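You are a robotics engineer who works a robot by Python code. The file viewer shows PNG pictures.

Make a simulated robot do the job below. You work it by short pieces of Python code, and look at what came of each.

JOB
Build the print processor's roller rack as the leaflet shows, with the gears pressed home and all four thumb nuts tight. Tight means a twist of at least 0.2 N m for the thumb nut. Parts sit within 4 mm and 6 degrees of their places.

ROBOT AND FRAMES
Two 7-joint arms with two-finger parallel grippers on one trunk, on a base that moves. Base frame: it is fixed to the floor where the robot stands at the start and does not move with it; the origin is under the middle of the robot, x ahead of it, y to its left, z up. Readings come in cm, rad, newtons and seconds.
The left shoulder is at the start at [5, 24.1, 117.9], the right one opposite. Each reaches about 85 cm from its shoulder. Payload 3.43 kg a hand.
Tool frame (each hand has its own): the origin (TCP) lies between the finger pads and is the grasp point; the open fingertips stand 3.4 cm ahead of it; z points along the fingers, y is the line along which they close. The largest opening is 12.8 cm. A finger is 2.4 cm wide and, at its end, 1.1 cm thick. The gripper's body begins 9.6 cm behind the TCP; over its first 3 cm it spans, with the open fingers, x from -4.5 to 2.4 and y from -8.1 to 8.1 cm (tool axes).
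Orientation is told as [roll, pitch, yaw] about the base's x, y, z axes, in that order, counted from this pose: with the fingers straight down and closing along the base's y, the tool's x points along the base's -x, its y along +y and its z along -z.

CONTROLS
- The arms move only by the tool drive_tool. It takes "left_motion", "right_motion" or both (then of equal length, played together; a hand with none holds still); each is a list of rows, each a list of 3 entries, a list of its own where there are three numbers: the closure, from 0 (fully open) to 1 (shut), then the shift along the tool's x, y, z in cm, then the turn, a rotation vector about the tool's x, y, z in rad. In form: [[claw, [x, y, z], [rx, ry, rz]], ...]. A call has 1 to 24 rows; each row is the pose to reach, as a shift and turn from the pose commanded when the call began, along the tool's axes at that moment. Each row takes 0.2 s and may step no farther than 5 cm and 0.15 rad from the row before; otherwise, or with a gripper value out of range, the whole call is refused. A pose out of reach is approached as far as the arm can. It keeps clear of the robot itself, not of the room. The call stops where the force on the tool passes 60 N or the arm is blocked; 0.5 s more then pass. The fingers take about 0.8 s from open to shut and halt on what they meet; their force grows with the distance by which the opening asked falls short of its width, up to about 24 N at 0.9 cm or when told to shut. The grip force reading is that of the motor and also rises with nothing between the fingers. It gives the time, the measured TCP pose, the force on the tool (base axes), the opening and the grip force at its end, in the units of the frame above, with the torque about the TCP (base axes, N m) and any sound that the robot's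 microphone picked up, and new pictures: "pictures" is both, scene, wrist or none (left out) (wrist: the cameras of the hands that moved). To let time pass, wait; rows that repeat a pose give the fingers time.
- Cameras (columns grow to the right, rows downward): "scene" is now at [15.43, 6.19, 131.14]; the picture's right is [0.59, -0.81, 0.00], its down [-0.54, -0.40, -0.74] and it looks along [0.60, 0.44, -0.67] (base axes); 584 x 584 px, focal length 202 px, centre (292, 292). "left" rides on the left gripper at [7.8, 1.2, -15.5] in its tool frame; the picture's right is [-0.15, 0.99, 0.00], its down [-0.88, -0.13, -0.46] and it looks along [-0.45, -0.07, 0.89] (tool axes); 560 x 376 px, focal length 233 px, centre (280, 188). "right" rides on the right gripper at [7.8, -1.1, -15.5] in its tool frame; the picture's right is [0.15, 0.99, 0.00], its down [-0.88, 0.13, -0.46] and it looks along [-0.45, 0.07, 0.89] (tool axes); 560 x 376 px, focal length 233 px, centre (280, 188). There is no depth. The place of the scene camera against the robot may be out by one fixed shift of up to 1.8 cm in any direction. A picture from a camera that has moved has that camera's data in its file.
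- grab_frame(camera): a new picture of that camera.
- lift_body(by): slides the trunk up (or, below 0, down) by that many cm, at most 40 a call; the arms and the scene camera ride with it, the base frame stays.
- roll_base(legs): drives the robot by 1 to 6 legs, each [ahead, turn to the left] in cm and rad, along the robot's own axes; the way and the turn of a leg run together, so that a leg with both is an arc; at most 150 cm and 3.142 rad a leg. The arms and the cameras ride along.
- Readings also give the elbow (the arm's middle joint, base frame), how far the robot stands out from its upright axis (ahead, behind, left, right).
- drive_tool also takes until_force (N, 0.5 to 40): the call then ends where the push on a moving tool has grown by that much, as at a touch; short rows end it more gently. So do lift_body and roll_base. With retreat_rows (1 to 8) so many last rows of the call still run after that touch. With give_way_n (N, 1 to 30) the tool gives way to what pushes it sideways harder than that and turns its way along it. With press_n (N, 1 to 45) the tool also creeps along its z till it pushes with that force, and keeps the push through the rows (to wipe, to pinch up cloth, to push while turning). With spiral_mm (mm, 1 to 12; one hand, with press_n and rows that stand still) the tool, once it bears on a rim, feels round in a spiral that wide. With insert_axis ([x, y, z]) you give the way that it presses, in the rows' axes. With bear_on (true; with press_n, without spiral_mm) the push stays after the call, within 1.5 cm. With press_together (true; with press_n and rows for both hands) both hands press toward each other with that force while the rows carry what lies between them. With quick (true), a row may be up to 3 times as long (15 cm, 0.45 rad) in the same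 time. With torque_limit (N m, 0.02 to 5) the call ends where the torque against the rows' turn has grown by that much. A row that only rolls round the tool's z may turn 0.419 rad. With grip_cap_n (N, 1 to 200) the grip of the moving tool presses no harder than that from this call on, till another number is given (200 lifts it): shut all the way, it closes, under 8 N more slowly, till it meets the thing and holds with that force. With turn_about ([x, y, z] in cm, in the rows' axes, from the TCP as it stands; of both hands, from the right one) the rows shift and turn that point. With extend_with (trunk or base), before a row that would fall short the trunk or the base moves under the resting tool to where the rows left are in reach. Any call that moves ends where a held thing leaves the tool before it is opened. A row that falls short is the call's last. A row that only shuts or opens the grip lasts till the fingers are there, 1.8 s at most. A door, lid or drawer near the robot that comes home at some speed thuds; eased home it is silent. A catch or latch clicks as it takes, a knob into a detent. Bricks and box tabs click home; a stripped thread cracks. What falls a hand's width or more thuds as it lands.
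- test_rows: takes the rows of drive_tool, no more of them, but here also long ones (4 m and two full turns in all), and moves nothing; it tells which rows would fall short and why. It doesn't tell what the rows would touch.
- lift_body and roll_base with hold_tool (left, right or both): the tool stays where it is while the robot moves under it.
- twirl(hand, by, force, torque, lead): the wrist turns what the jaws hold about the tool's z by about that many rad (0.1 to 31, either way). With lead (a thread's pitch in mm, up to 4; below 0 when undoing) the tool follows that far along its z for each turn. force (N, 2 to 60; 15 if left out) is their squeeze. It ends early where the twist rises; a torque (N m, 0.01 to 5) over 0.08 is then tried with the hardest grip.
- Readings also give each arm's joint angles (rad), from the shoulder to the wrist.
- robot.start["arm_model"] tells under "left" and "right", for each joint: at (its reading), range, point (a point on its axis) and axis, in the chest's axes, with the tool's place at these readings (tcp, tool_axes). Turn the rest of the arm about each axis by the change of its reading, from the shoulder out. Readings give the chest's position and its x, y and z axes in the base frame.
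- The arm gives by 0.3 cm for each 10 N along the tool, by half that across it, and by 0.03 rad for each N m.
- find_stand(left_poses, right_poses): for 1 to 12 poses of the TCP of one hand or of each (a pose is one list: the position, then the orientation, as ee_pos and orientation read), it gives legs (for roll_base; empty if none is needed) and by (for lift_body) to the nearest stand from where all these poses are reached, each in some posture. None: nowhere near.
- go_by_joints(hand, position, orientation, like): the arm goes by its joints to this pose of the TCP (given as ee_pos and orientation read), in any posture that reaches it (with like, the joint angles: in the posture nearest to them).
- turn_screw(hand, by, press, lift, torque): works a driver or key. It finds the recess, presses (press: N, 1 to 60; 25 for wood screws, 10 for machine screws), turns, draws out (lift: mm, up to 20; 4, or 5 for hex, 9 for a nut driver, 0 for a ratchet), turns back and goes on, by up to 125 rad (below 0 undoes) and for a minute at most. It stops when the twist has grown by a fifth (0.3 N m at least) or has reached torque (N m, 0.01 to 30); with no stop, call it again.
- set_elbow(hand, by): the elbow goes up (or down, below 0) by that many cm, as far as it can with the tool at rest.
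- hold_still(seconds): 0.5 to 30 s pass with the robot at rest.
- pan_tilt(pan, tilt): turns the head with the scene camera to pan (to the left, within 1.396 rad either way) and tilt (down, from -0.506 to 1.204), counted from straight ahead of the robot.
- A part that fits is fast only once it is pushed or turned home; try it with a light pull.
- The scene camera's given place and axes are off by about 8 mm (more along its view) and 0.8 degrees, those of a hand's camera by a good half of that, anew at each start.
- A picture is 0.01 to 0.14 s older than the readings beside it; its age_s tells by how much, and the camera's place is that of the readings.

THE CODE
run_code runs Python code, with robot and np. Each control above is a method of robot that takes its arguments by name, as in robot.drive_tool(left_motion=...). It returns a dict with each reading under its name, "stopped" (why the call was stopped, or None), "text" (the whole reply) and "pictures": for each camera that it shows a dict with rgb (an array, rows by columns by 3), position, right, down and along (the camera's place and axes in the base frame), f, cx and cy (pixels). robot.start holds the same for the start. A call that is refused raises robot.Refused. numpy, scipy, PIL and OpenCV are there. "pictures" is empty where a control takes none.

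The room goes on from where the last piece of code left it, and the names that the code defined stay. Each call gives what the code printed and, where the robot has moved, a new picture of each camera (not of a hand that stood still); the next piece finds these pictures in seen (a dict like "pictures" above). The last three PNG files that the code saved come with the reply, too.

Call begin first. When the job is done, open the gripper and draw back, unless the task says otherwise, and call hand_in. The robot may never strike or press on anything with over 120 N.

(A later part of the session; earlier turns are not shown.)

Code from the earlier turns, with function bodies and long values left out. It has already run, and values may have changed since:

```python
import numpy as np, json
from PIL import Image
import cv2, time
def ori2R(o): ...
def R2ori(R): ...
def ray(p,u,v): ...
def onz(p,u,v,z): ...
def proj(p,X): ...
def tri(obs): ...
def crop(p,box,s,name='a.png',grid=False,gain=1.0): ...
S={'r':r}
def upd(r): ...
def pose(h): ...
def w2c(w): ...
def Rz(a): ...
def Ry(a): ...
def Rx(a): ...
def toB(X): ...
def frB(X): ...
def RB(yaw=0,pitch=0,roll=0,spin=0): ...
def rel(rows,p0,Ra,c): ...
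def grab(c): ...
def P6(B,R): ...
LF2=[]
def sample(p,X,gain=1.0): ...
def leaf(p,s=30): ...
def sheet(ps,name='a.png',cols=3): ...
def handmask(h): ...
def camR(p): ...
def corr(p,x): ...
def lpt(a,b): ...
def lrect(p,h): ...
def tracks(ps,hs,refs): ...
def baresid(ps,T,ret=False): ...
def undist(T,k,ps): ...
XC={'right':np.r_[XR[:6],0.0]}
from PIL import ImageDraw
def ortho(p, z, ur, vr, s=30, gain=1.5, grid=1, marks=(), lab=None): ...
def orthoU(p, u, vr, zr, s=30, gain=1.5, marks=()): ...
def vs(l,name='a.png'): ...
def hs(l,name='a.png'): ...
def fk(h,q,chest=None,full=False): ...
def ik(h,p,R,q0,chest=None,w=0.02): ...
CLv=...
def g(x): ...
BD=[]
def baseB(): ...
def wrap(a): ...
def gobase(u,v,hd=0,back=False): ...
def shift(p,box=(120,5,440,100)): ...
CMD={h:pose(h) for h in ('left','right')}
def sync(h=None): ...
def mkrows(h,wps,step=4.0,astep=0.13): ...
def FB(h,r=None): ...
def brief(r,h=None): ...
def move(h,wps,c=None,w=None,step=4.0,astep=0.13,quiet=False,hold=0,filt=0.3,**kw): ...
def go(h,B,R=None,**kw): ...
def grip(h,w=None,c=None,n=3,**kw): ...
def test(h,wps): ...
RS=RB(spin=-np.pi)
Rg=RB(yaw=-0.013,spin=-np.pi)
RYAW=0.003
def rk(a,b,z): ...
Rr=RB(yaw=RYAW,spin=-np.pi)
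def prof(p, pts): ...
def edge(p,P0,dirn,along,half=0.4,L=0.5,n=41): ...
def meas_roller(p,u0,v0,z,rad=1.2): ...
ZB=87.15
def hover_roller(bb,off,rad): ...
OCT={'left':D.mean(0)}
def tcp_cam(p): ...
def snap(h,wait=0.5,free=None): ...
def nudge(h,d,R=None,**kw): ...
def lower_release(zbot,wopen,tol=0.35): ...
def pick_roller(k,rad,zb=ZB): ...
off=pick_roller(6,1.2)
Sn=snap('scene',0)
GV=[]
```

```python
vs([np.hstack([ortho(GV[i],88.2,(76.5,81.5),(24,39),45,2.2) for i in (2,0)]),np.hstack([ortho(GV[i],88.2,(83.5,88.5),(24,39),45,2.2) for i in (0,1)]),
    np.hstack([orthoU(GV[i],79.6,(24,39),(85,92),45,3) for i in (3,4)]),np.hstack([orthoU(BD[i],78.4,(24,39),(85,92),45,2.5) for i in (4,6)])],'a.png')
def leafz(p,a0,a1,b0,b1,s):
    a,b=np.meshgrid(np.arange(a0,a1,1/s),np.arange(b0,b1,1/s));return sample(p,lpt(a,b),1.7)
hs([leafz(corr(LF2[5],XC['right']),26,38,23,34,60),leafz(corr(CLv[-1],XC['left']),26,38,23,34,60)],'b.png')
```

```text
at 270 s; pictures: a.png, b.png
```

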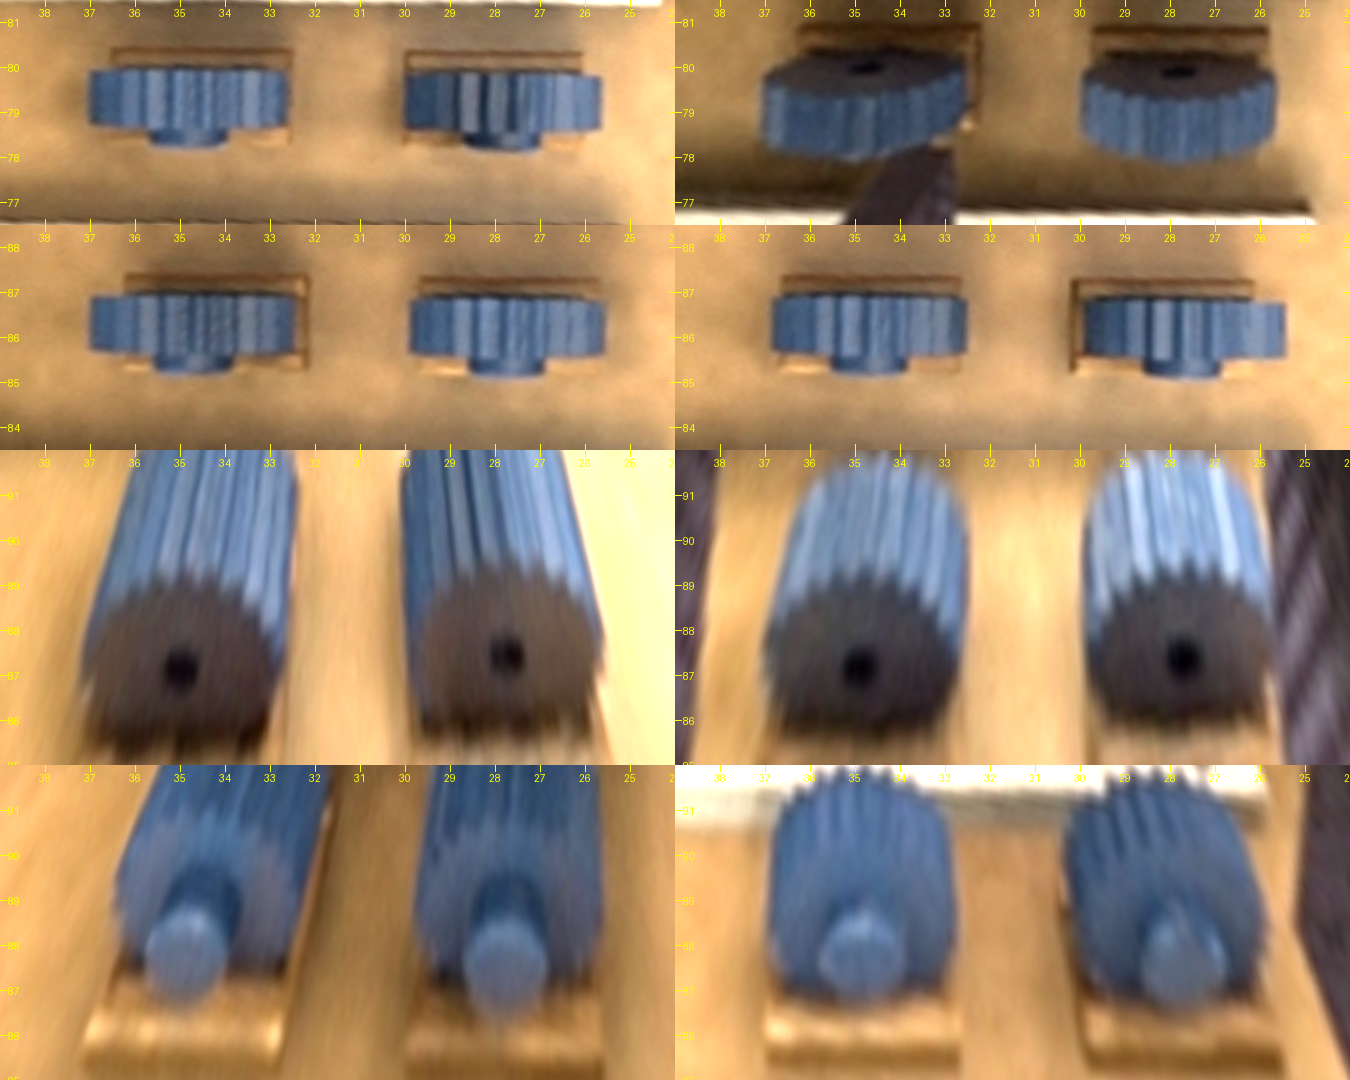

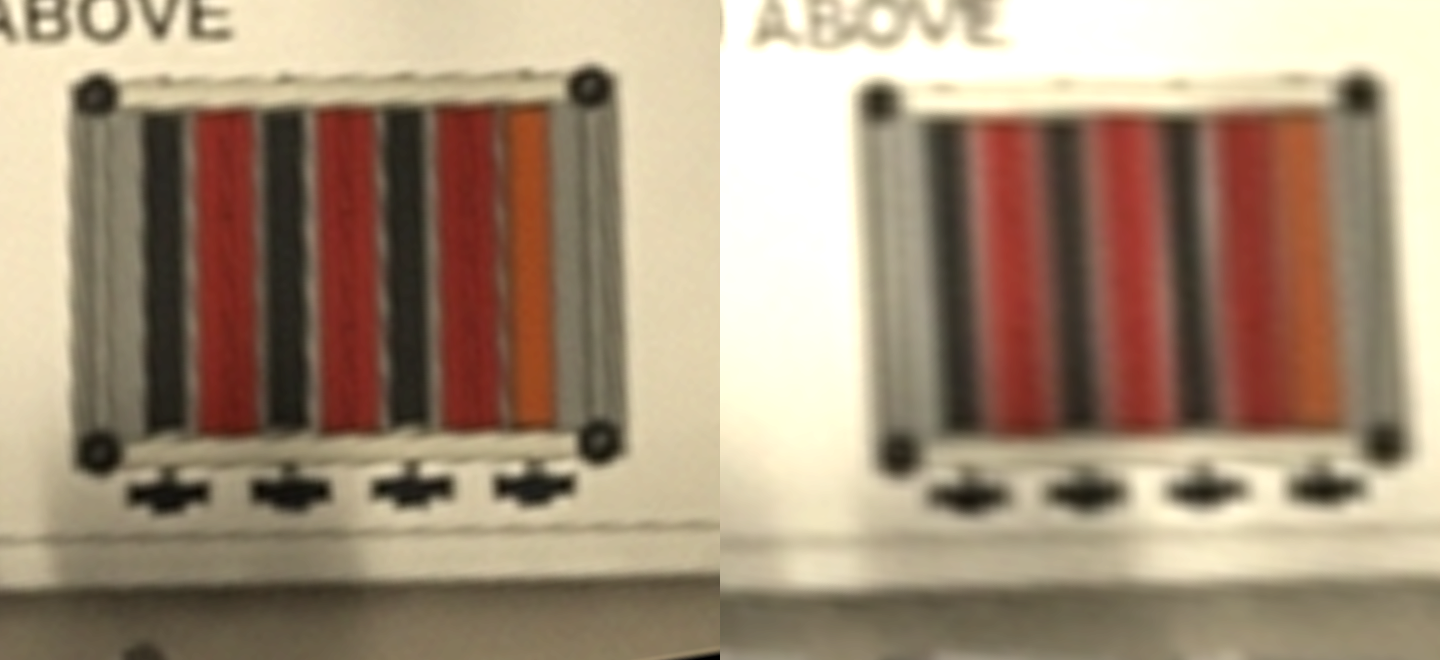

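```python
Rgg=RB(yaw=-0.008,spin=-np.pi)
go('left',[79,27.8,97],Rgg,w=5.6,quiet=True)
go('left',[79,27.8,95],Rgg,quiet=True)
p=snap('left');print(toB(p['tcp']))
a=ortho(p,88.3,(76,82),(23.5,32),60,2.5,marks=[(79.9,27.8)])
r=go('left',[78.95,27.8,90.7],Rgg,until_force=5,step=1)
p=snap('left');print(toB(p['tcp']))
hs([a,ortho(p,88.3,(76,82),(23.5,32),60,2.5,marks=[(79.9,27.8)])])
```

```text
[78.969 27.742 94.99 ]
t=274.6 stop=None
 left: B=[78.885 27.728 90.78 ] cmd=[78.93  27.779 90.724] o=[ 0.001  0.002 -3.147] F=[-0.   0.2 -0.4] T=[0.05 0.01 0.02] w=5.64 gf=0.0 q7=0.321
[78.909 27.815 90.776]
at 275 s; pictures: scene, left, a.png
```

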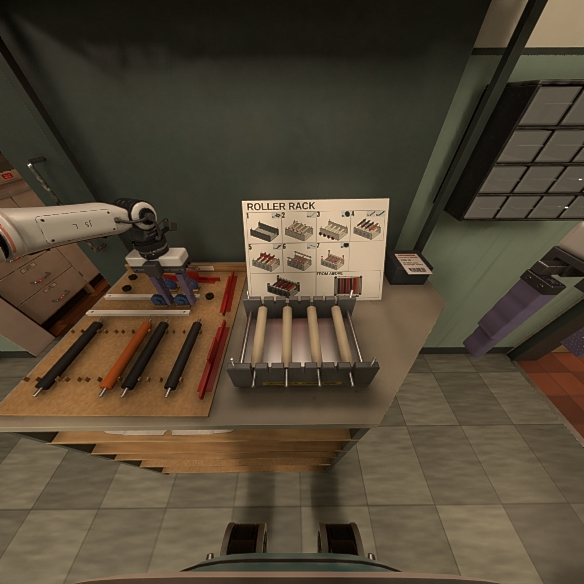

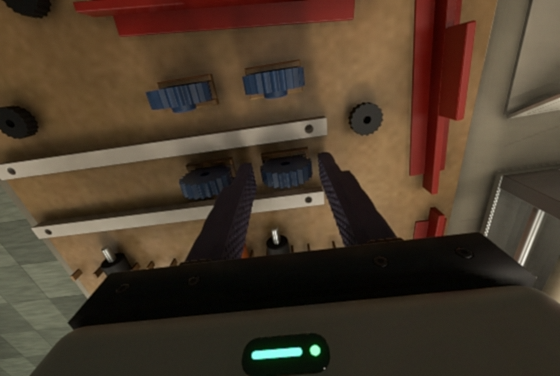

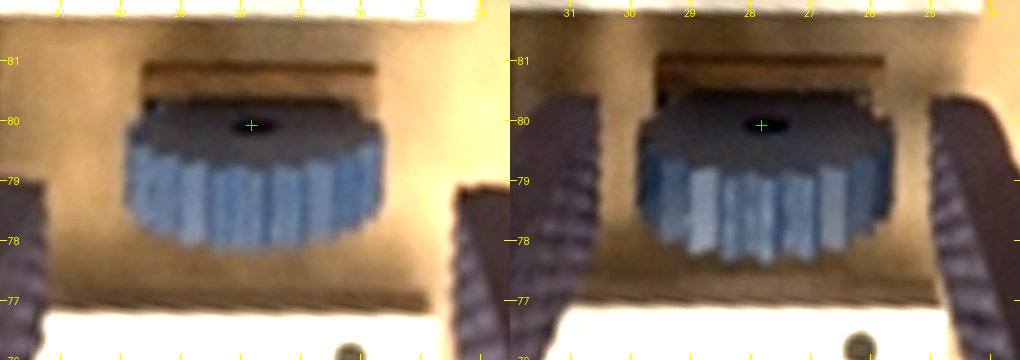

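```python
nudge('left',[0,-0.05,0],quiet=True,filt=0)
r=grip('left',c=1.0,n=2)
Gg=snap('left')
nudge('left',[0,0,3],step=1,quiet=True)
go('left',[75,27.8,101],quiet=True)
Gh=snap('left')
def toolplane(p,x,yr,zr,s=60,gain=2.5,marks=()):
    yy,zz=np.meshgrid(yr[0]+(np.arange(int((yr[1]-yr[0])*s))+.5)/s,zr[0]+(np.arange(int((zr[1]-zr[0])*s))+.5)/s)
    X=p['tcp']+np.stack([np.full_like(yy,x),yy,zz],-1)@p['Rt'].T
    im=Image.fromarray(sample(p,X,gain));d=ImageDraw.Draw(im)
    for y in np.arange(np.ceil(yr[0]),yr[1]): d.line([((y-yr[0])*s,0),((y-yr[0])*s,6)],fill='yellow');d.text(((y-yr[0])*s,8),f'{y:g}',fill='yellow')
    for z in np.arange(np.ceil(zr[0]),zr[1]): d.line([(0,(z-zr[0])*s),(6,(z-zr[0])*s)],fill='yellow');d.text((8,(z-zr[0])*s-5),f'{z:g}',fill='yellow')
    for m in marks:
        a,b=(m[0]-yr[0])*s,(m[1]-zr[0])*s
        if len(m)>2: d.ellipse([a-m[2]*s,b-m[2]*s,a+m[2]*s,b+m[2]*s],outline=(0,255,0))
        else: d.line([(a-5,b),(a+5,b)],fill=(0,255,0));d.line([(a,b-5),(a,b+5)],fill=(0,255,0))
    return np.array(im)
print(toB(Gg['tcp']))
hs([toolplane(p,0.98,(-4,4),(-3,7),marks=[(0,2.45,2.2),(0,2.45)]) for p in (Gg,Gh)])
```

```text
t=276.5 stop=None
 left: B=[78.889 27.684 90.82 ] cmd=[78.93  27.729 90.724] o=[ 0.002  0.002 -3.146] F=[-0.1 -0.   0.8] T=[ 0.01 -0.    0.  ] w=4.23 gf=23.8 q7=0.321
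[78.909 27.776 90.792]
at 280 s; pictures: scene, left, a.png
```

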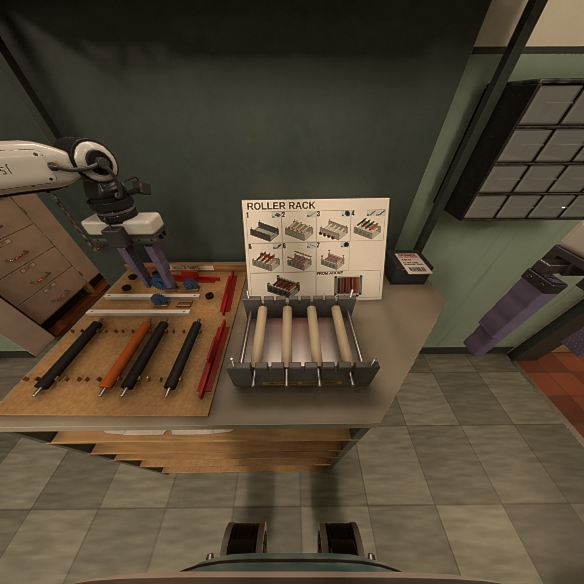

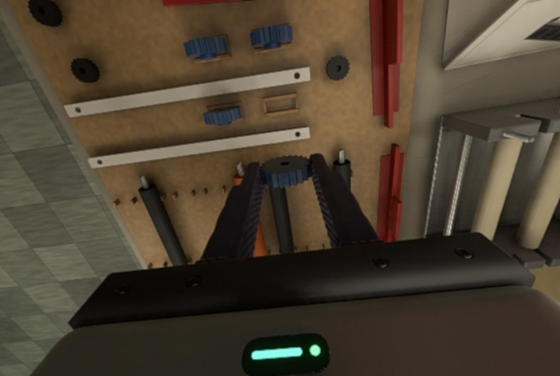

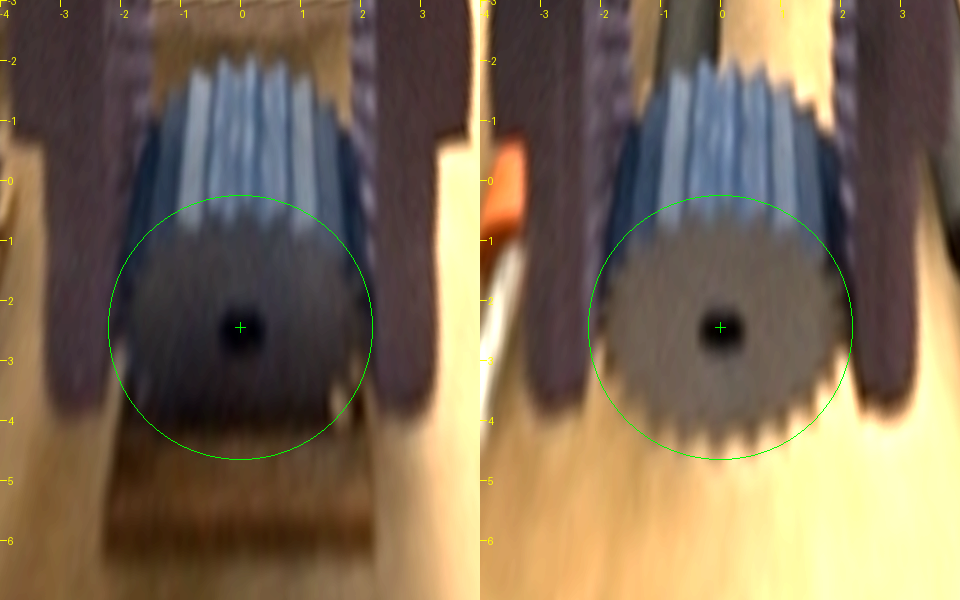

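```python
go('left',[60,15,103],Rr,quiet=True)
go('left',[49.5,3.75,103],Rr,quiet=True)
go('left',[49.5,3.75,93.18],Rr,step=2.5)
T0=snap('left')
r=go('left',[52.3,3.75,93.18],Rr,step=0.3,until_force=4)
T1=snap('left');print(FB('left'),toB(T1['tcp']))
hs([toolplane(p,0.98,(-4,4),(-2,9),marks=[(0,2.48),(1.2,2.48,0.35)]) for p in (T0,T1)])
hs([ortho(p,90.7,(49,60),(-2,8),60,2) for p in (T0,T1)],'b.png')
```

```text
t=283.5 stop=None
 left: B=[49.382  3.765 93.04 ] cmd=[49.465  3.755 93.138] o=[-0.001  0.    -3.139] F=[-0.2 -0.2 -0.3] T=[-0.01  0.03 -0.03] w=4.23 gf=23.9 q7=1.705
t=286.5 stop=stopped in row 10 (left hand): the force on the tool changed by as much as was asked; the commanded pose now lies on the row's line, as far along as the tool got
 left: B=[51.751  3.814 93.06 ] cmd=[51.751  3.814 93.06 ] o=[-0.002 -0.005 -3.14 ] F=[-0.5 -0.4  0.4] T=[-0.01  0.04 -0.02] w=4.23 gf=23.7 q7=1.621
 stopped in row 10 (left hand): the force on the tool changed by as much as was asked; the commanded pose now lies on the row's line, as far along as the tool got
[-0.521  0.121 -0.29 ] [51.667  3.848 93.092]
at 287 s; pictures: scene, left, a.png, b.png
```

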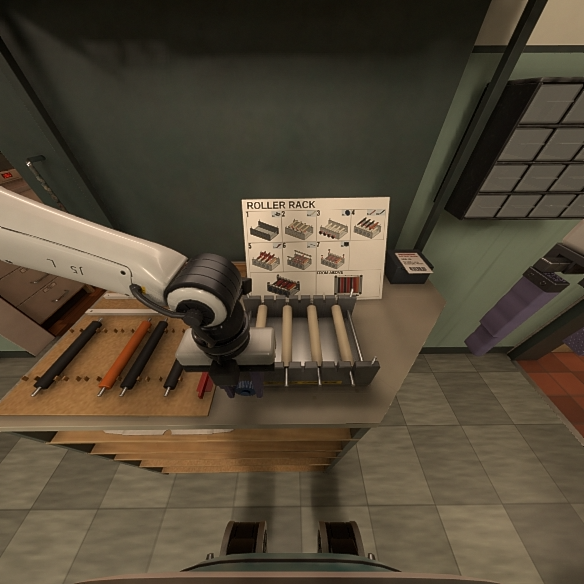

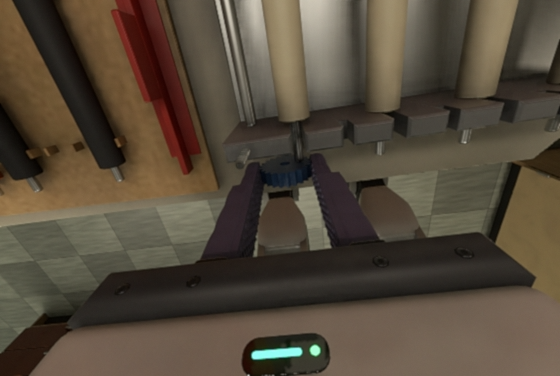

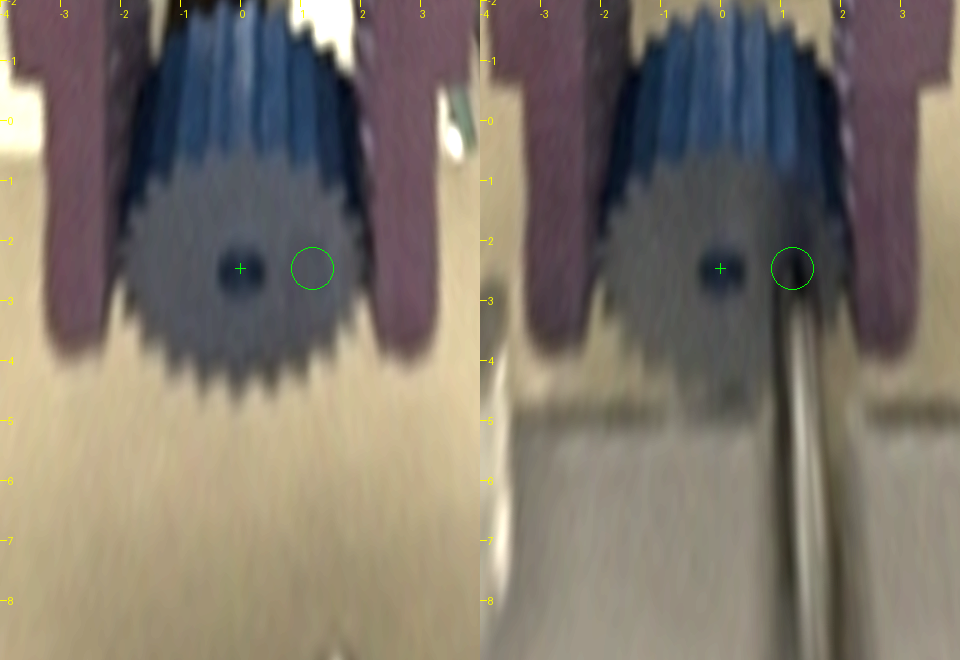

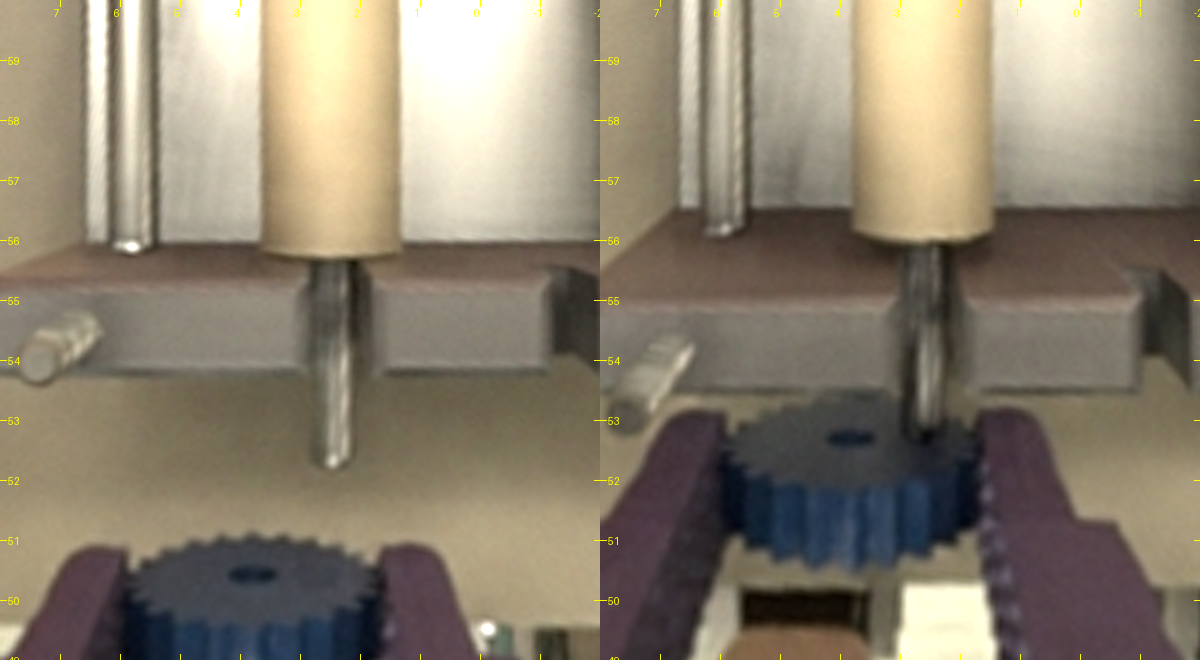

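```python
CMD['left']=(T1['tcp'].copy(),CMD['left'][1])
nudge('left',[-0.6,0,0],Rr,quiet=True,filt=0)
nudge('left',[0,-1.25,0],quiet=True,filt=0)
T2=snap('left');print(toB(T2['tcp']))
hs([toolplane(T2,0.98,(-4,4),(-2,9),marks=[(0,2.48)]),cv2.resize(ortho(T2,90.7,(50,57.3),(-1,6.3),90,2.5),(660,660))])
```

```text
[50.979  2.619 93.137]
at 289 s; pictures: scene, left, a.png
```

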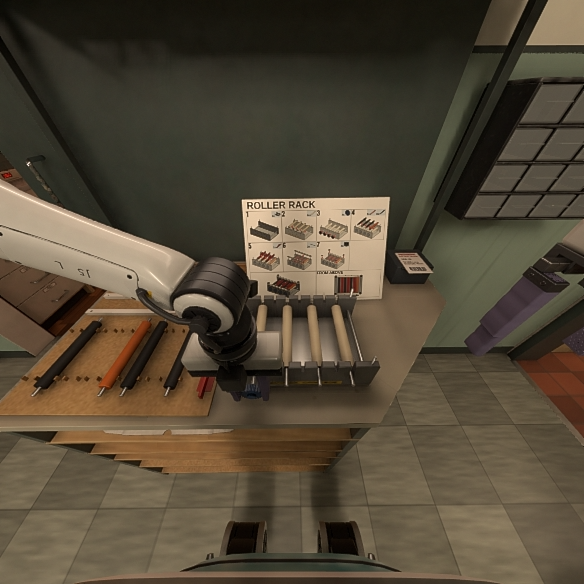

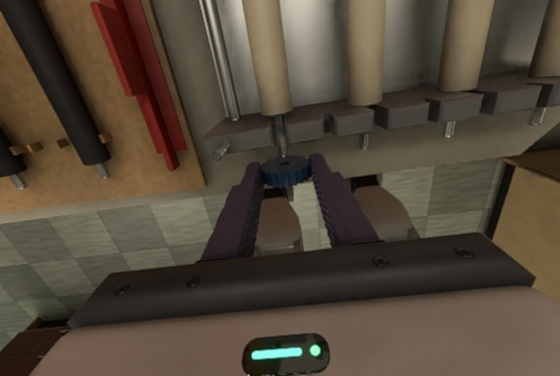

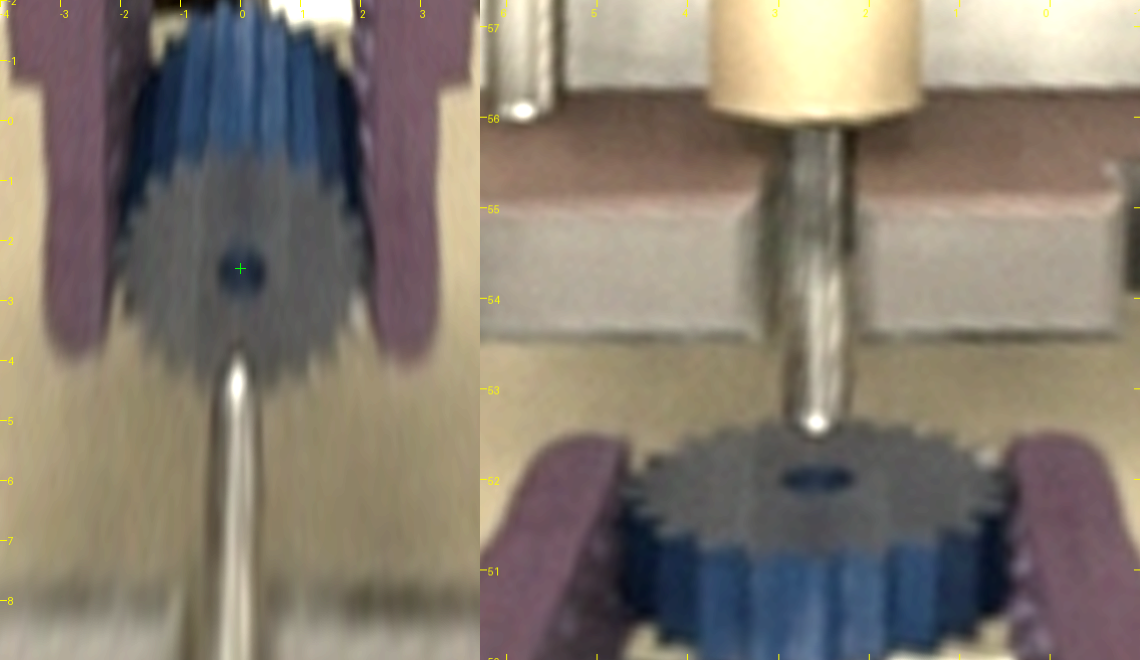

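```python
def steps(h,d,n,flim=12,axis=None,verbose=True):
    d=np.array(d,float);out=[]
    for i in range(n):
        r=nudge(h,d,quiet=True,filt=0,hold=2)
        F=FB(h);b=toB(pose(h)[0]);out.append((b,F))
        if verbose: print(i,'cmd',toB(CMD[h][0]),'at',b,'F',F.round(1),'T',toB(r[h+'_torque']).round(2),[f'{k}: {r[k]}' for k in r if 'sound' in k or 'hear' in k],r['stopped'] or '')
        if np.linalg.norm(F)>flim or r['stopped']: break
    return out
nudge('left',[0.4,0,0],quiet=True,filt=0)
o=steps('left',[0.15,0,0],9,flim=9)
T3=snap('left')
hs([toolplane(T3,0.98,(-4,4),(-2,9),marks=[(0,2.48)]),cv2.resize(ortho(T3,90.7,(50,57.3),(-1,6.3),90,2.5),(660,660))])
```

```text
0 cmd [51.617  2.598 93.092] at [51.544  2.471 93.17 ] F [-0.2  0.4 -0.4] T [ 0.03 -0.02  0.02] [] 
1 cmd [51.767  2.598 93.092] at [51.803  2.619 93.14 ] F [-0.4  0.2 -0.1] T [0.02 0.   0.01] [] 
2 cmd [51.917  2.598 93.092] at [51.914  2.545 93.22 ] F [-0.1 -0.1  0.2] T [-0.01  0.01 -0.02] [] 
3 cmd [52.067  2.598 93.092] at [52.045  2.496 93.12 ] F [ 0.   0.2 -0. ] T [-0.04  0.    0.  ] [] 
4 cmd [52.217  2.598 93.092] at [52.141  2.353 93.17 ] F [0.1 0.1 0.3] T [0.   0.03 0.  ] [] 
5 cmd [52.367  2.598 93.092] at [52.482  2.406 93.22 ] F [ 0.4  0.1 -0.3] T [0.04 0.   0.01] [] 
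6 cmd [52.517  2.598 93.092] at [52.499  2.592 93.19 ] F [-0.5  0.4 -0.5] T [0.   0.01 0.  ] [] 
7 cmd [52.667  2.598 93.092] at [52.766  2.481 93.21 ] F [-0.1  0.3  0.2] T [ 0.01 -0.01  0.  ] [] 
8 cmd [52.817  2.598 93.092] at [52.912  2.469 93.29 ] F [0.2 0.4 0. ] T [-0.02  0.01  0.01] []
at 296 s; pictures: scene, left, a.png
```

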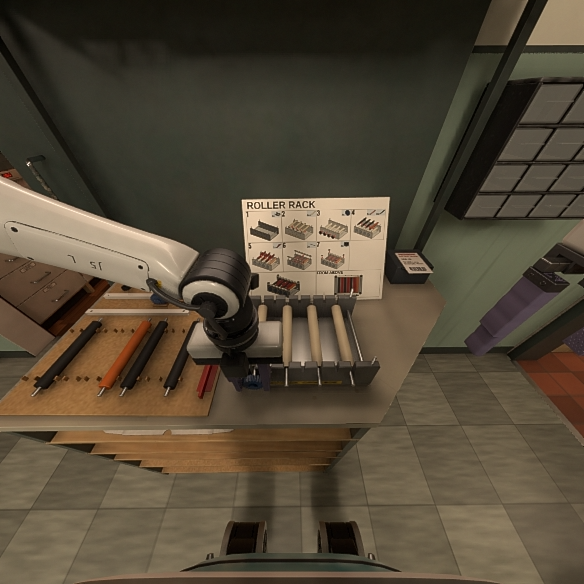

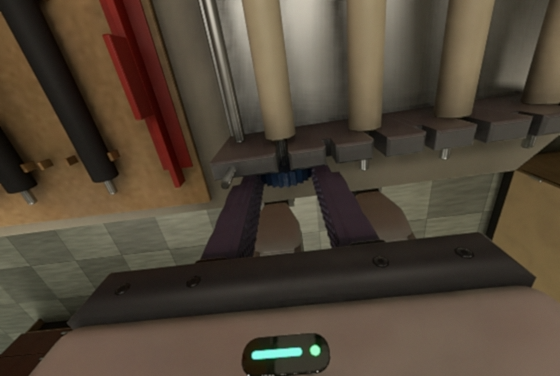

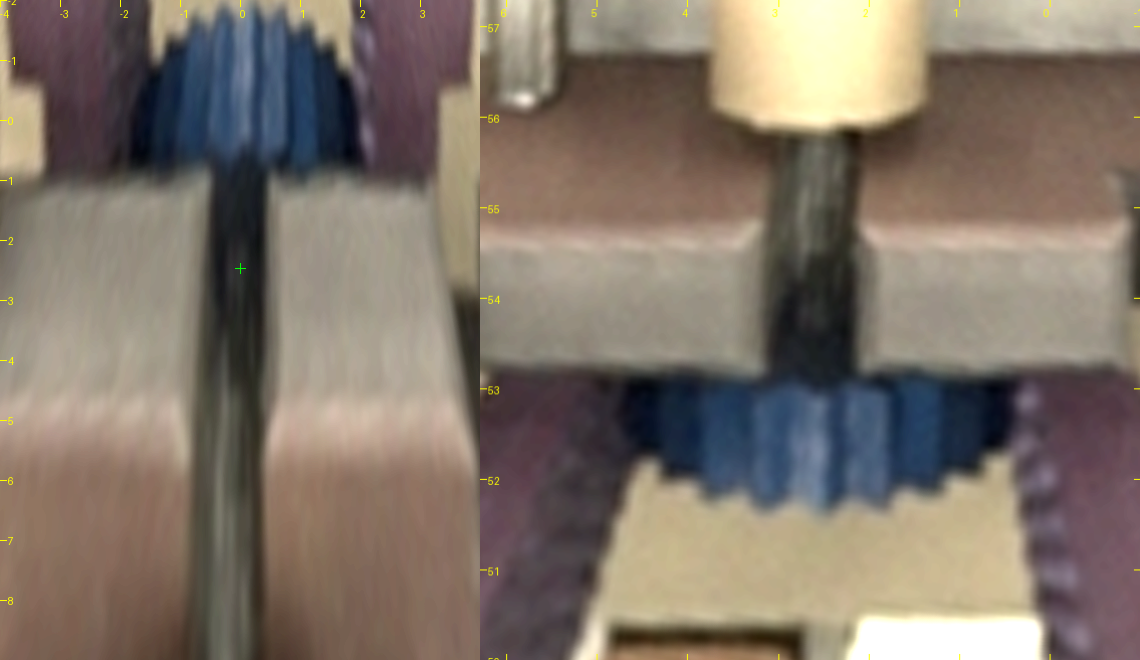

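```python
o=steps('left',[0.1,0,0],6,flim=10)
print(S['r']['text'])
T4=snap('left')
hs([toolplane(T4,0.98,(-4,4),(-2,9),marks=[(0,2.48)]),cv2.resize(ortho(T4,93.65,(50,57.3),(-1,6.3),90,2.5),(660,660))])
```

```text
0 cmd [52.917  2.598 93.092] at [52.906  2.482 93.32 ] F [-2.8  0.3  1.2] T [0.01 0.04 0.03] ['heard: snap'] 
1 cmd [53.017  2.598 93.092] at [52.906  2.482 93.32 ] F [-4.5  0.3  0.4] T [-0.02  0.02  0.03] [] 
2 cmd [53.117  2.598 93.092] at [52.906  2.482 93.32 ] F [-6.2  0.3  0.6] T [0.   0.01 0.  ] [] 
3 cmd [53.217  2.598 93.092] at [52.909  2.491 93.32 ] F [-8.2  0.2  0.7] T [ 0.   -0.02  0.01] [] 
4 cmd [53.317  2.598 93.092] at [52.913  2.5   93.32 ] F [-9.5  0.4  0.8] T [0.02 0.03 0.03] [] 
5 cmd [53.417  2.598 93.092] at [52.922  2.497 93.32 ] F [-11.5   0.3   1.4] T [-0.01  0.12  0.01] [] 
time_s: 300.1
left_ee_pos: [48.65, 20.98, 93.32]
left_orientation: [0.005, -0.005, -2.782]
left_wrist_force: [-11.7, -4.3, 0.9]
left_mean force: [-10.85, -3.79, 1.42]
left_torque: [-0.05, 0.11, 0.01]
left_gripper_width: 4.23
left_gripper_force: 24.0
left_joint angles: [1.906, 0.435, -2.011, 2.11, -1.438, 1.164, 1.588]
left_elbow: [37.43, 46.86, 127.97]
right_ee_pos: [60.4, -16.89, 109.89]
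right_orientation: [0.0, -0.003, 0.352]
right_wrist_force: [-0.7, 0.9, -0.6]
right_mean force: [-0.04, 0.15, -0.03]
right_torque: [-0.04, 0.0, 0.01]
right_gripper_width: 12.81
right_gripper_force: 0.0
right_joint angles: [1.614, 1.293, -1.093, 2.192, -1.239, 1.979, -2.171]
right_elbow: [51.9, -43.01, 120.82]
left joints allow a turn about the tool's z of: [4.538, -1.396]
trunk travel left (down, up): [-36.7, 3.4]
robot x, y, heading: [19.34, 2.09, 0.355]
stands out: [44.1, 28.0, 42.1, 60.1]
chest position: [19.3, 2.19, 119.58]
chest axes: [[0.9391, 0.3437, 0.0013], [-0.3437, 0.9391, 0.0], [-0.0012, -0.0005, 1.0]]
head pan, tilt: [0.0, 0.749]
stops so far: 2
at 301 s; pictures: scene, a.png
```

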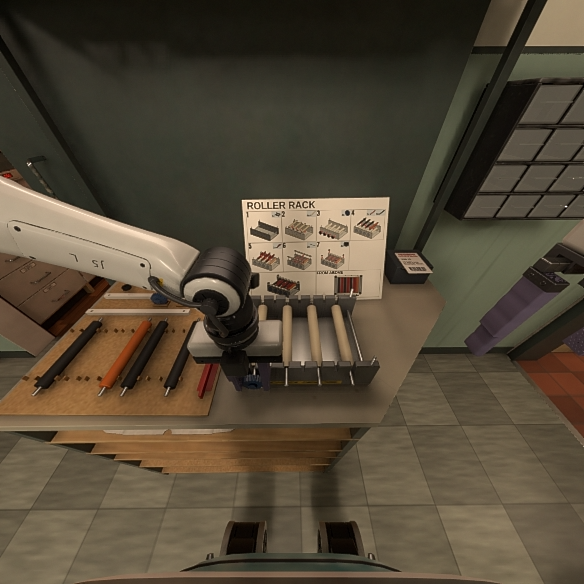

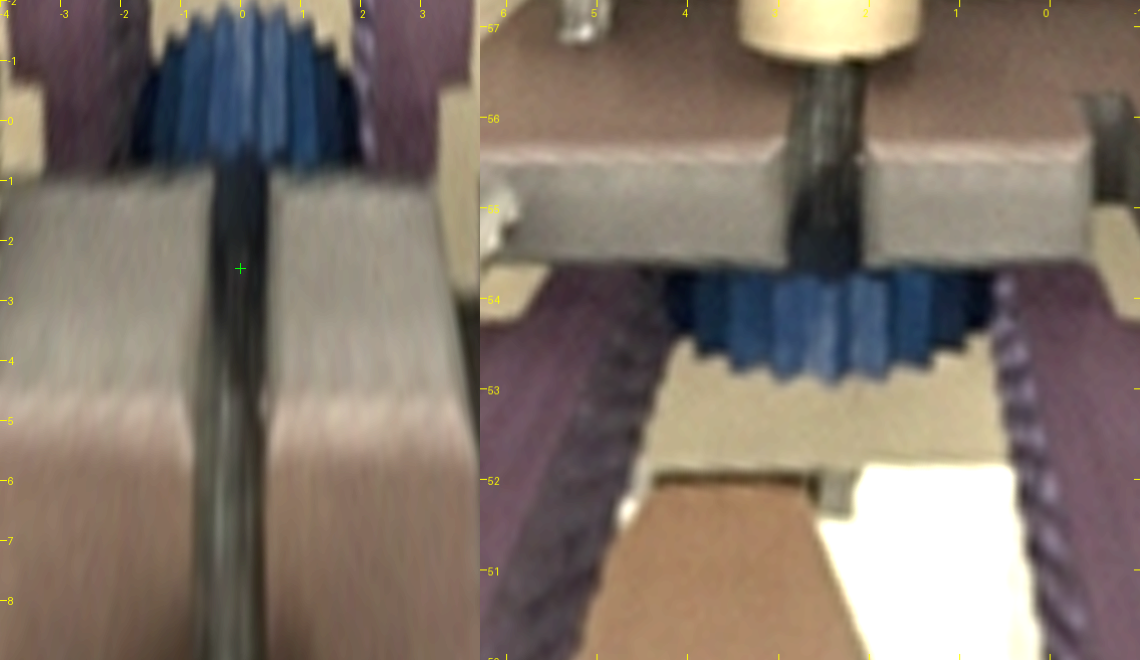

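```python
nudge('left',[-0.55,0,0],quiet=True,filt=0)
o=steps('left',[-0.12,0,0],10,flim=4)
T5=snap('left')
hs([cv2.resize(ortho(T5,z,(50,57.3),(-1,6.3),90,2.5),(660,660)) for z in (90.7,93.65)])
```

```text
0 cmd [52.747  2.598 93.092] at [52.903  2.504 93.31 ] F [ 0.2 -0.2 -0.3] T [ 0.01  0.1  -0.02] [] 
1 cmd [52.627  2.598 93.092] at [52.605  2.563 93.25 ] F [ 0.7  0.3 -0.1] T [-0.    0.16 -0.04] [] 
2 cmd [52.507  2.598 93.092] at [52.558  2.495 93.22 ] F [ 0.4  0.1 -0.1] T [-0.03  0.16 -0.02] [] 
3 cmd [52.387  2.598 93.092] at [52.558  2.495 93.22 ] F [ 2.8 -0.2 -0. ] T [-0.01  0.11 -0.03] [] 
4 cmd [52.267  2.598 93.092] at [52.545  2.489 93.22 ] F [ 4.9  0.1 -0.2] T [ 0.02  0.08 -0.05] []
at 305 s; pictures: scene, left, a.png
```

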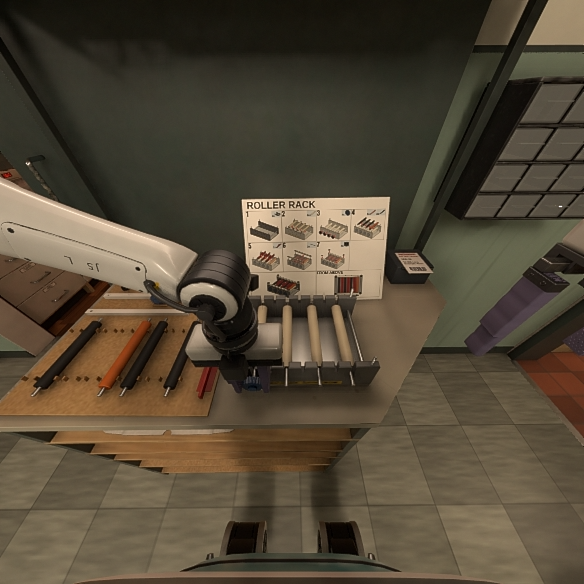

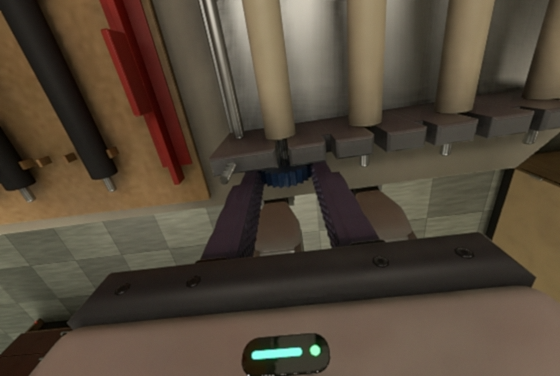

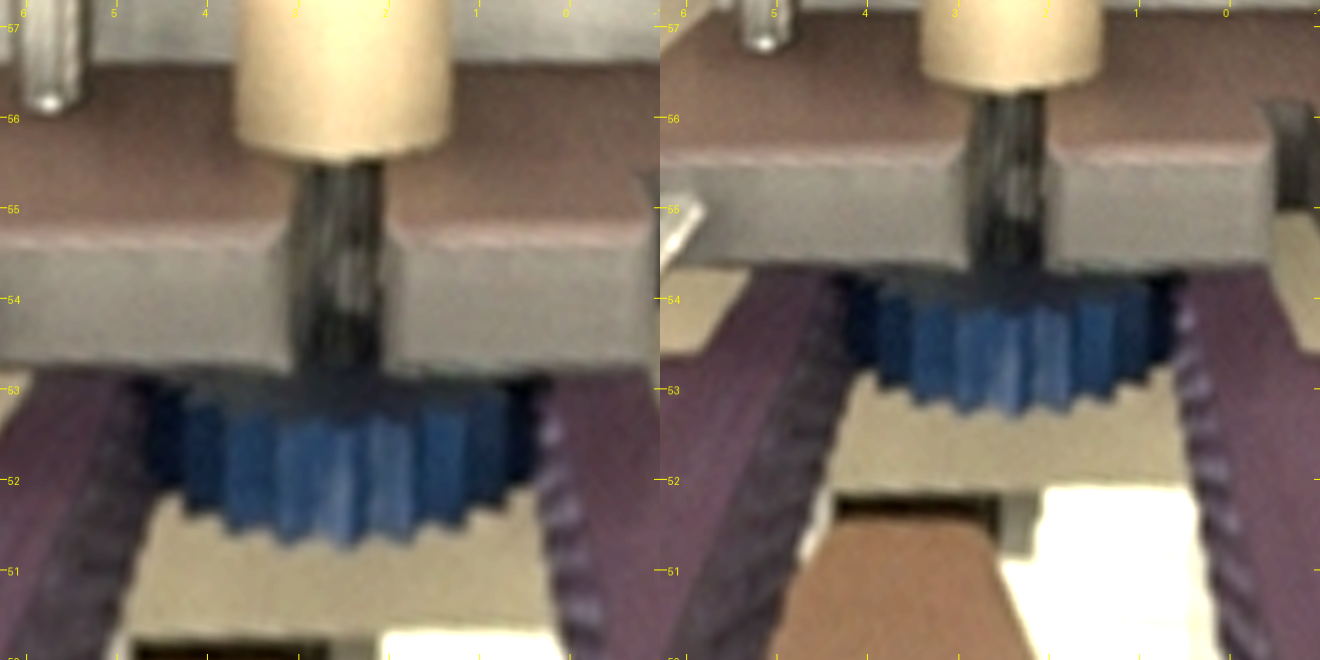

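```python
nudge('left',[0.4,0,0],quiet=True,filt=0,hold=2);print(FB('left'))
grip('left',w=5.1)
nudge('left',[0,0,3],step=1,quiet=True);nudge('left',[0,0,5],quiet=True)
go('left',[46.5,1,98],Rr,quiet=True)
V1=snap('left')
hs([ortho(V1,z,(49,59),(-8,8),45,2.2) for z in (90.7,93.65)])
```

```text
[-0.341 -0.053  0.27 ]
t=307.2 stop=None
 left: B=[52.617  2.537 93.16 ] cmd=[52.667  2.598 93.092] o=[ 0.007  0.01  -3.141] F=[0.2 0.4 0.2] T=[ 0.02  0.03 -0.01] w=5.06 gf=0.1 q7=1.62
at 310 s; pictures: scene, left, a.png
```

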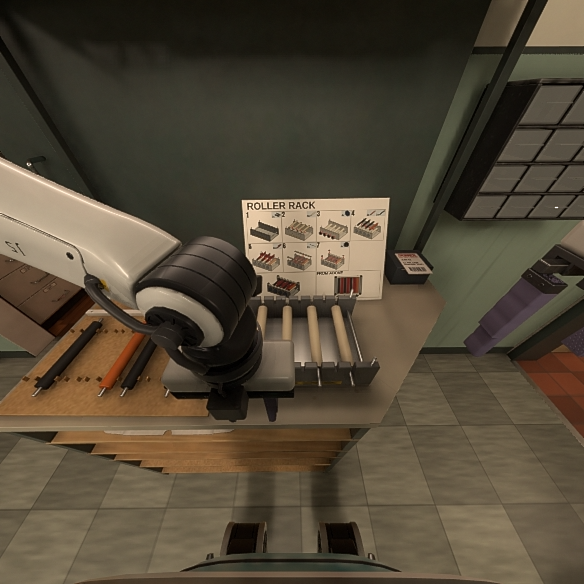

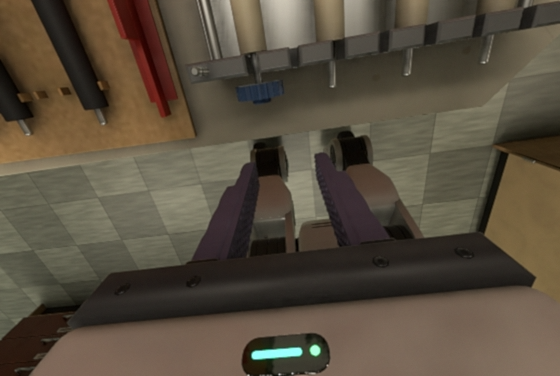

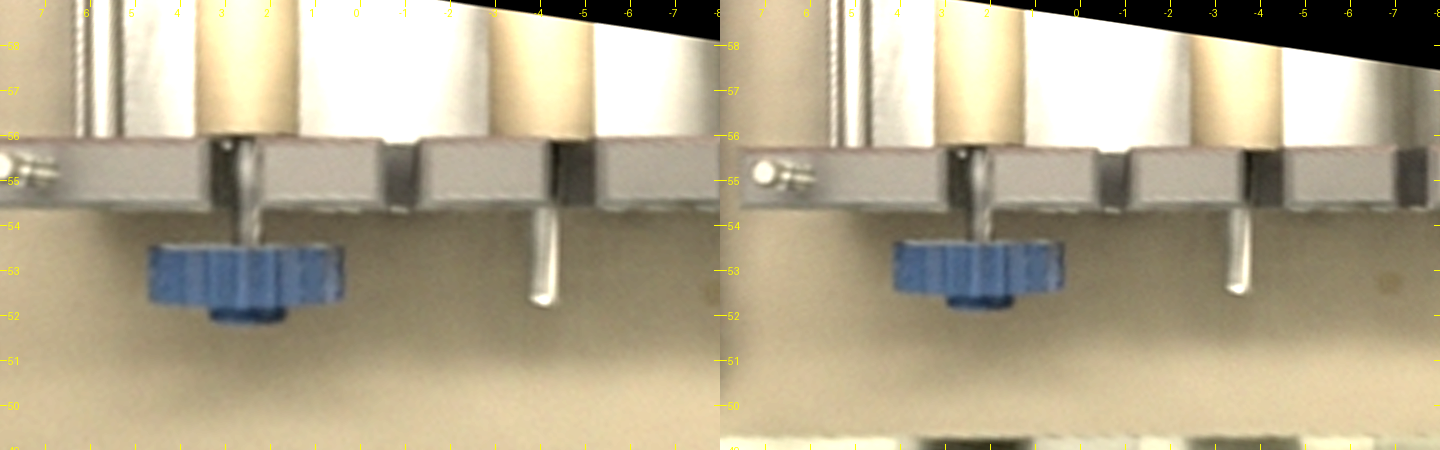

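```python
def pick_gear(uf,v,pitch=0.0,du=0.98):
    R=RB(yaw=-0.008,pitch=pitch,spin=-np.pi)
    u=uf-du
    go('left',[min(u,78),v,101],R,w=5.6,quiet=True)
    go('left',[u,v,95],R,quiet=True,step=3)
    p=snap('left');t=toB(p['tcp'])
    l=edge(p,[uf-0.7,v+2.12,88.3],[0,1,0],[1,0,0],L=0.3);r_=edge(p,[uf-0.7,v-2.12,88.3],[0,1,0],[1,0,0],L=0.3)
    vc=v+(l+r_)/2;c=toB(CMD['left'][0]);print('gear v',vc,'dia',4.24+l-r_,'tcp',t,'cmd',c)
    assert abs(vc-v)<0.3
    r=go('left',[u+c[0]-t[0],vc+c[1]-t[1],90.72],R,until_force=5,step=1,quiet=True);assert not r['stopped']
    r=grip('left',c=1.0,n=2);assert 4.0<r['left_gripper_width']<4.45
    g=snap('left');t=toB(g['tcp']);off=np.array([uf,t[1],88.3])-t
    a=ortho(g,88.3,(uf-4,uf+2),(v-4,v+4),70,2.5,marks=[(uf,vc)])
    nudge('left',[0,0,3],step=1,quiet=True);go('left',[min(u,78),v,102],quiet=True)
    return off,a
def front_gear(bb,off,pitch=0.0):
    R=RB(yaw=RYAW,pitch=pitch,spin=-np.pi)
    tgt=rk(-12.9,bb,90.68)-off
    go('left',[62,16,104],R,quiet=True)
    go('left',[tgt[0]-0.8,tgt[1],104],R,quiet=True)
    go('left',[tgt[0]-0.8,tgt[1],tgt[2]],R,step=2.5,quiet=True)
    go('left',tgt,R,quiet=True)
    p=snap('left');t=toB(p['tcp']);print('bore at',t+off)
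    return ortho(p,90.7,(49.5,55.5),(t[1]-4,t[1]+4),70,2.5,marks=[(t+off)[:2]])
go('left',[52,5,104],Rr,quiet=True)
off,a=pick_gear(79.98,34.8);print(off)
b=front_gear(3.3,off);hs([a,b])
```

```text
gear v 34.749033450418935 dia 4.353085923576798 tcp [78.946 34.807 95.046] cmd [78.989 34.785 94.991]
t=319.2 stop=None
 left: B=[79.05  34.782 90.8  ] cmd=[79.044 34.748 90.75 ] o=[ 0.001 -0.002 -3.146] F=[-0.  -0.1  0.1] T=[-0.01 -0.01  0.  ] w=4.23 gf=24.0 q7=0.126
[ 0.954  0.    -2.45 ]
bore at [51.556 -4.092 90.613]
at 328 s; pictures: scene, left, a.png
```

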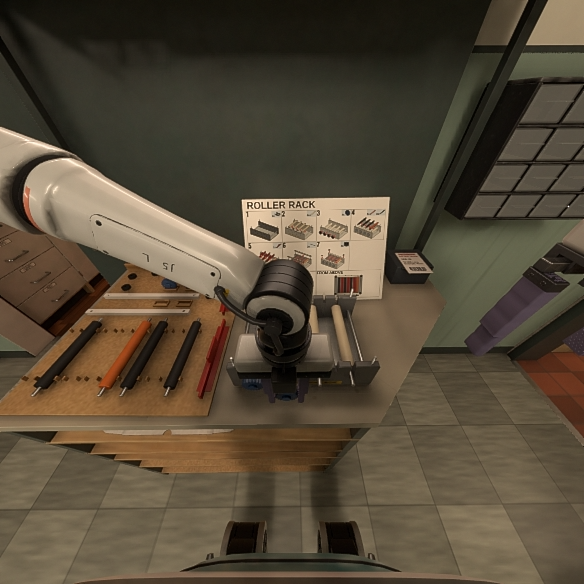

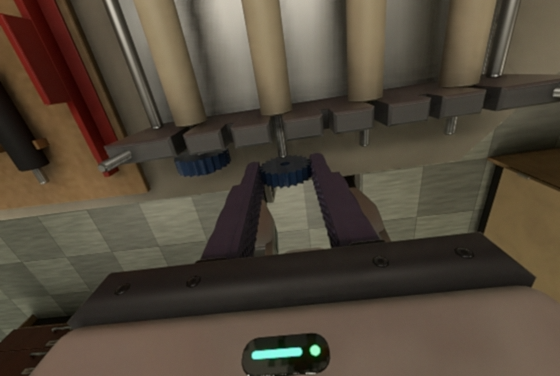

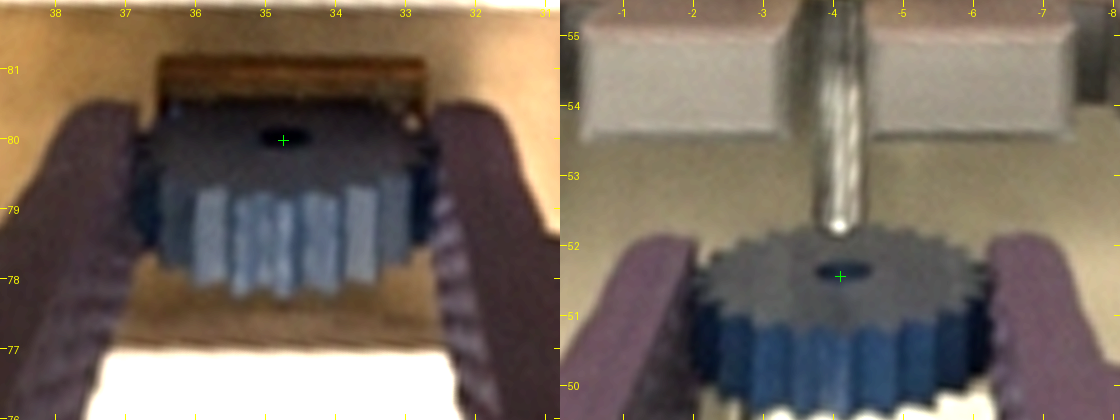

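```python
nudge('left',[0.3,0.02,0.05],quiet=True,filt=0)
o=steps('left',[0.2,0,0],13,flim=10)
T3=snap('left')
hs([ortho(T3,z,(50,57.3),(-8,0),80,2.5) for z in (90.7,93.65)])
```

```text
0 cmd [51.141 -4.097 93.156] at [51.094 -4.177 93.21 ] F [ 0.3 -0.2 -0.3] T [ 0.01 -0.    0.05] [] 
1 cmd [51.341 -4.097 93.156] at [51.296 -4.093 93.27 ] F [-0.2  0.4  0.2] T [-0.01  0.    0.  ] [] 
2 cmd [51.541 -4.097 93.156] at [51.588 -4.256 93.14 ] F [-0.3  0.2 -0.7] T [-0.02  0.02  0.  ] [] 
3 cmd [51.741 -4.097 93.156] at [51.745 -4.123 93.15 ] F [-0.3  0.4 -0.3] T [-0.02  0.02 -0.02] [] 
4 cmd [51.941 -4.097 93.156] at [51.866 -4.254 93.09 ] F [-0.1  0.1 -0.1] T [-0.01 -0.02 -0.03] [] 
5 cmd [52.141 -4.097 93.156] at [52.088 -4.091 93.11 ] F [ 0.1  0.  -0.5] T [ 0.   -0.05 -0.03] [] 
6 cmd [52.341 -4.097 93.156] at [52.307 -4.078 93.07 ] F [ 0.1 -0.1  0.4] T [ 0.02  0.   -0.03] [] 
7 cmd [52.541 -4.097 93.156] at [52.539 -4.197 93.   ] F [ 0.4  0.7 -0.2] T [ 0.02 -0.04  0.  ] [] 
8 cmd [52.741 -4.097 93.156] at [52.783 -4.118 93.21 ] F [-0.4 -0.   0.2] T [-0.    0.02 -0.06] [] 
9 cmd [52.941 -4.097 93.156] at [52.81 -4.16 93.32] F [-2.4  0.5  1.2] T [-0.   -0.01  0.06] ['heard: snap'] 
10 cmd [53.141 -4.097 93.156] at [52.813 -4.151 93.32 ] F [-6.3  0.2  0.5] T [-0.01 -0.02  0.09] [] 
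11 cmd [53.341 -4.097 93.156] at [52.826 -4.145 93.32 ] F [-9.4 -0.1  1.2] T [-0.05  0.06  0.1 ] [] 
12 cmd [53.541 -4.097 93.156] at [52.848 -4.143 93.32 ] F [-12.8   0.1   3.9] T [0.02 0.16 0.1 ] []
at 338 s; pictures: scene, left, a.png
```

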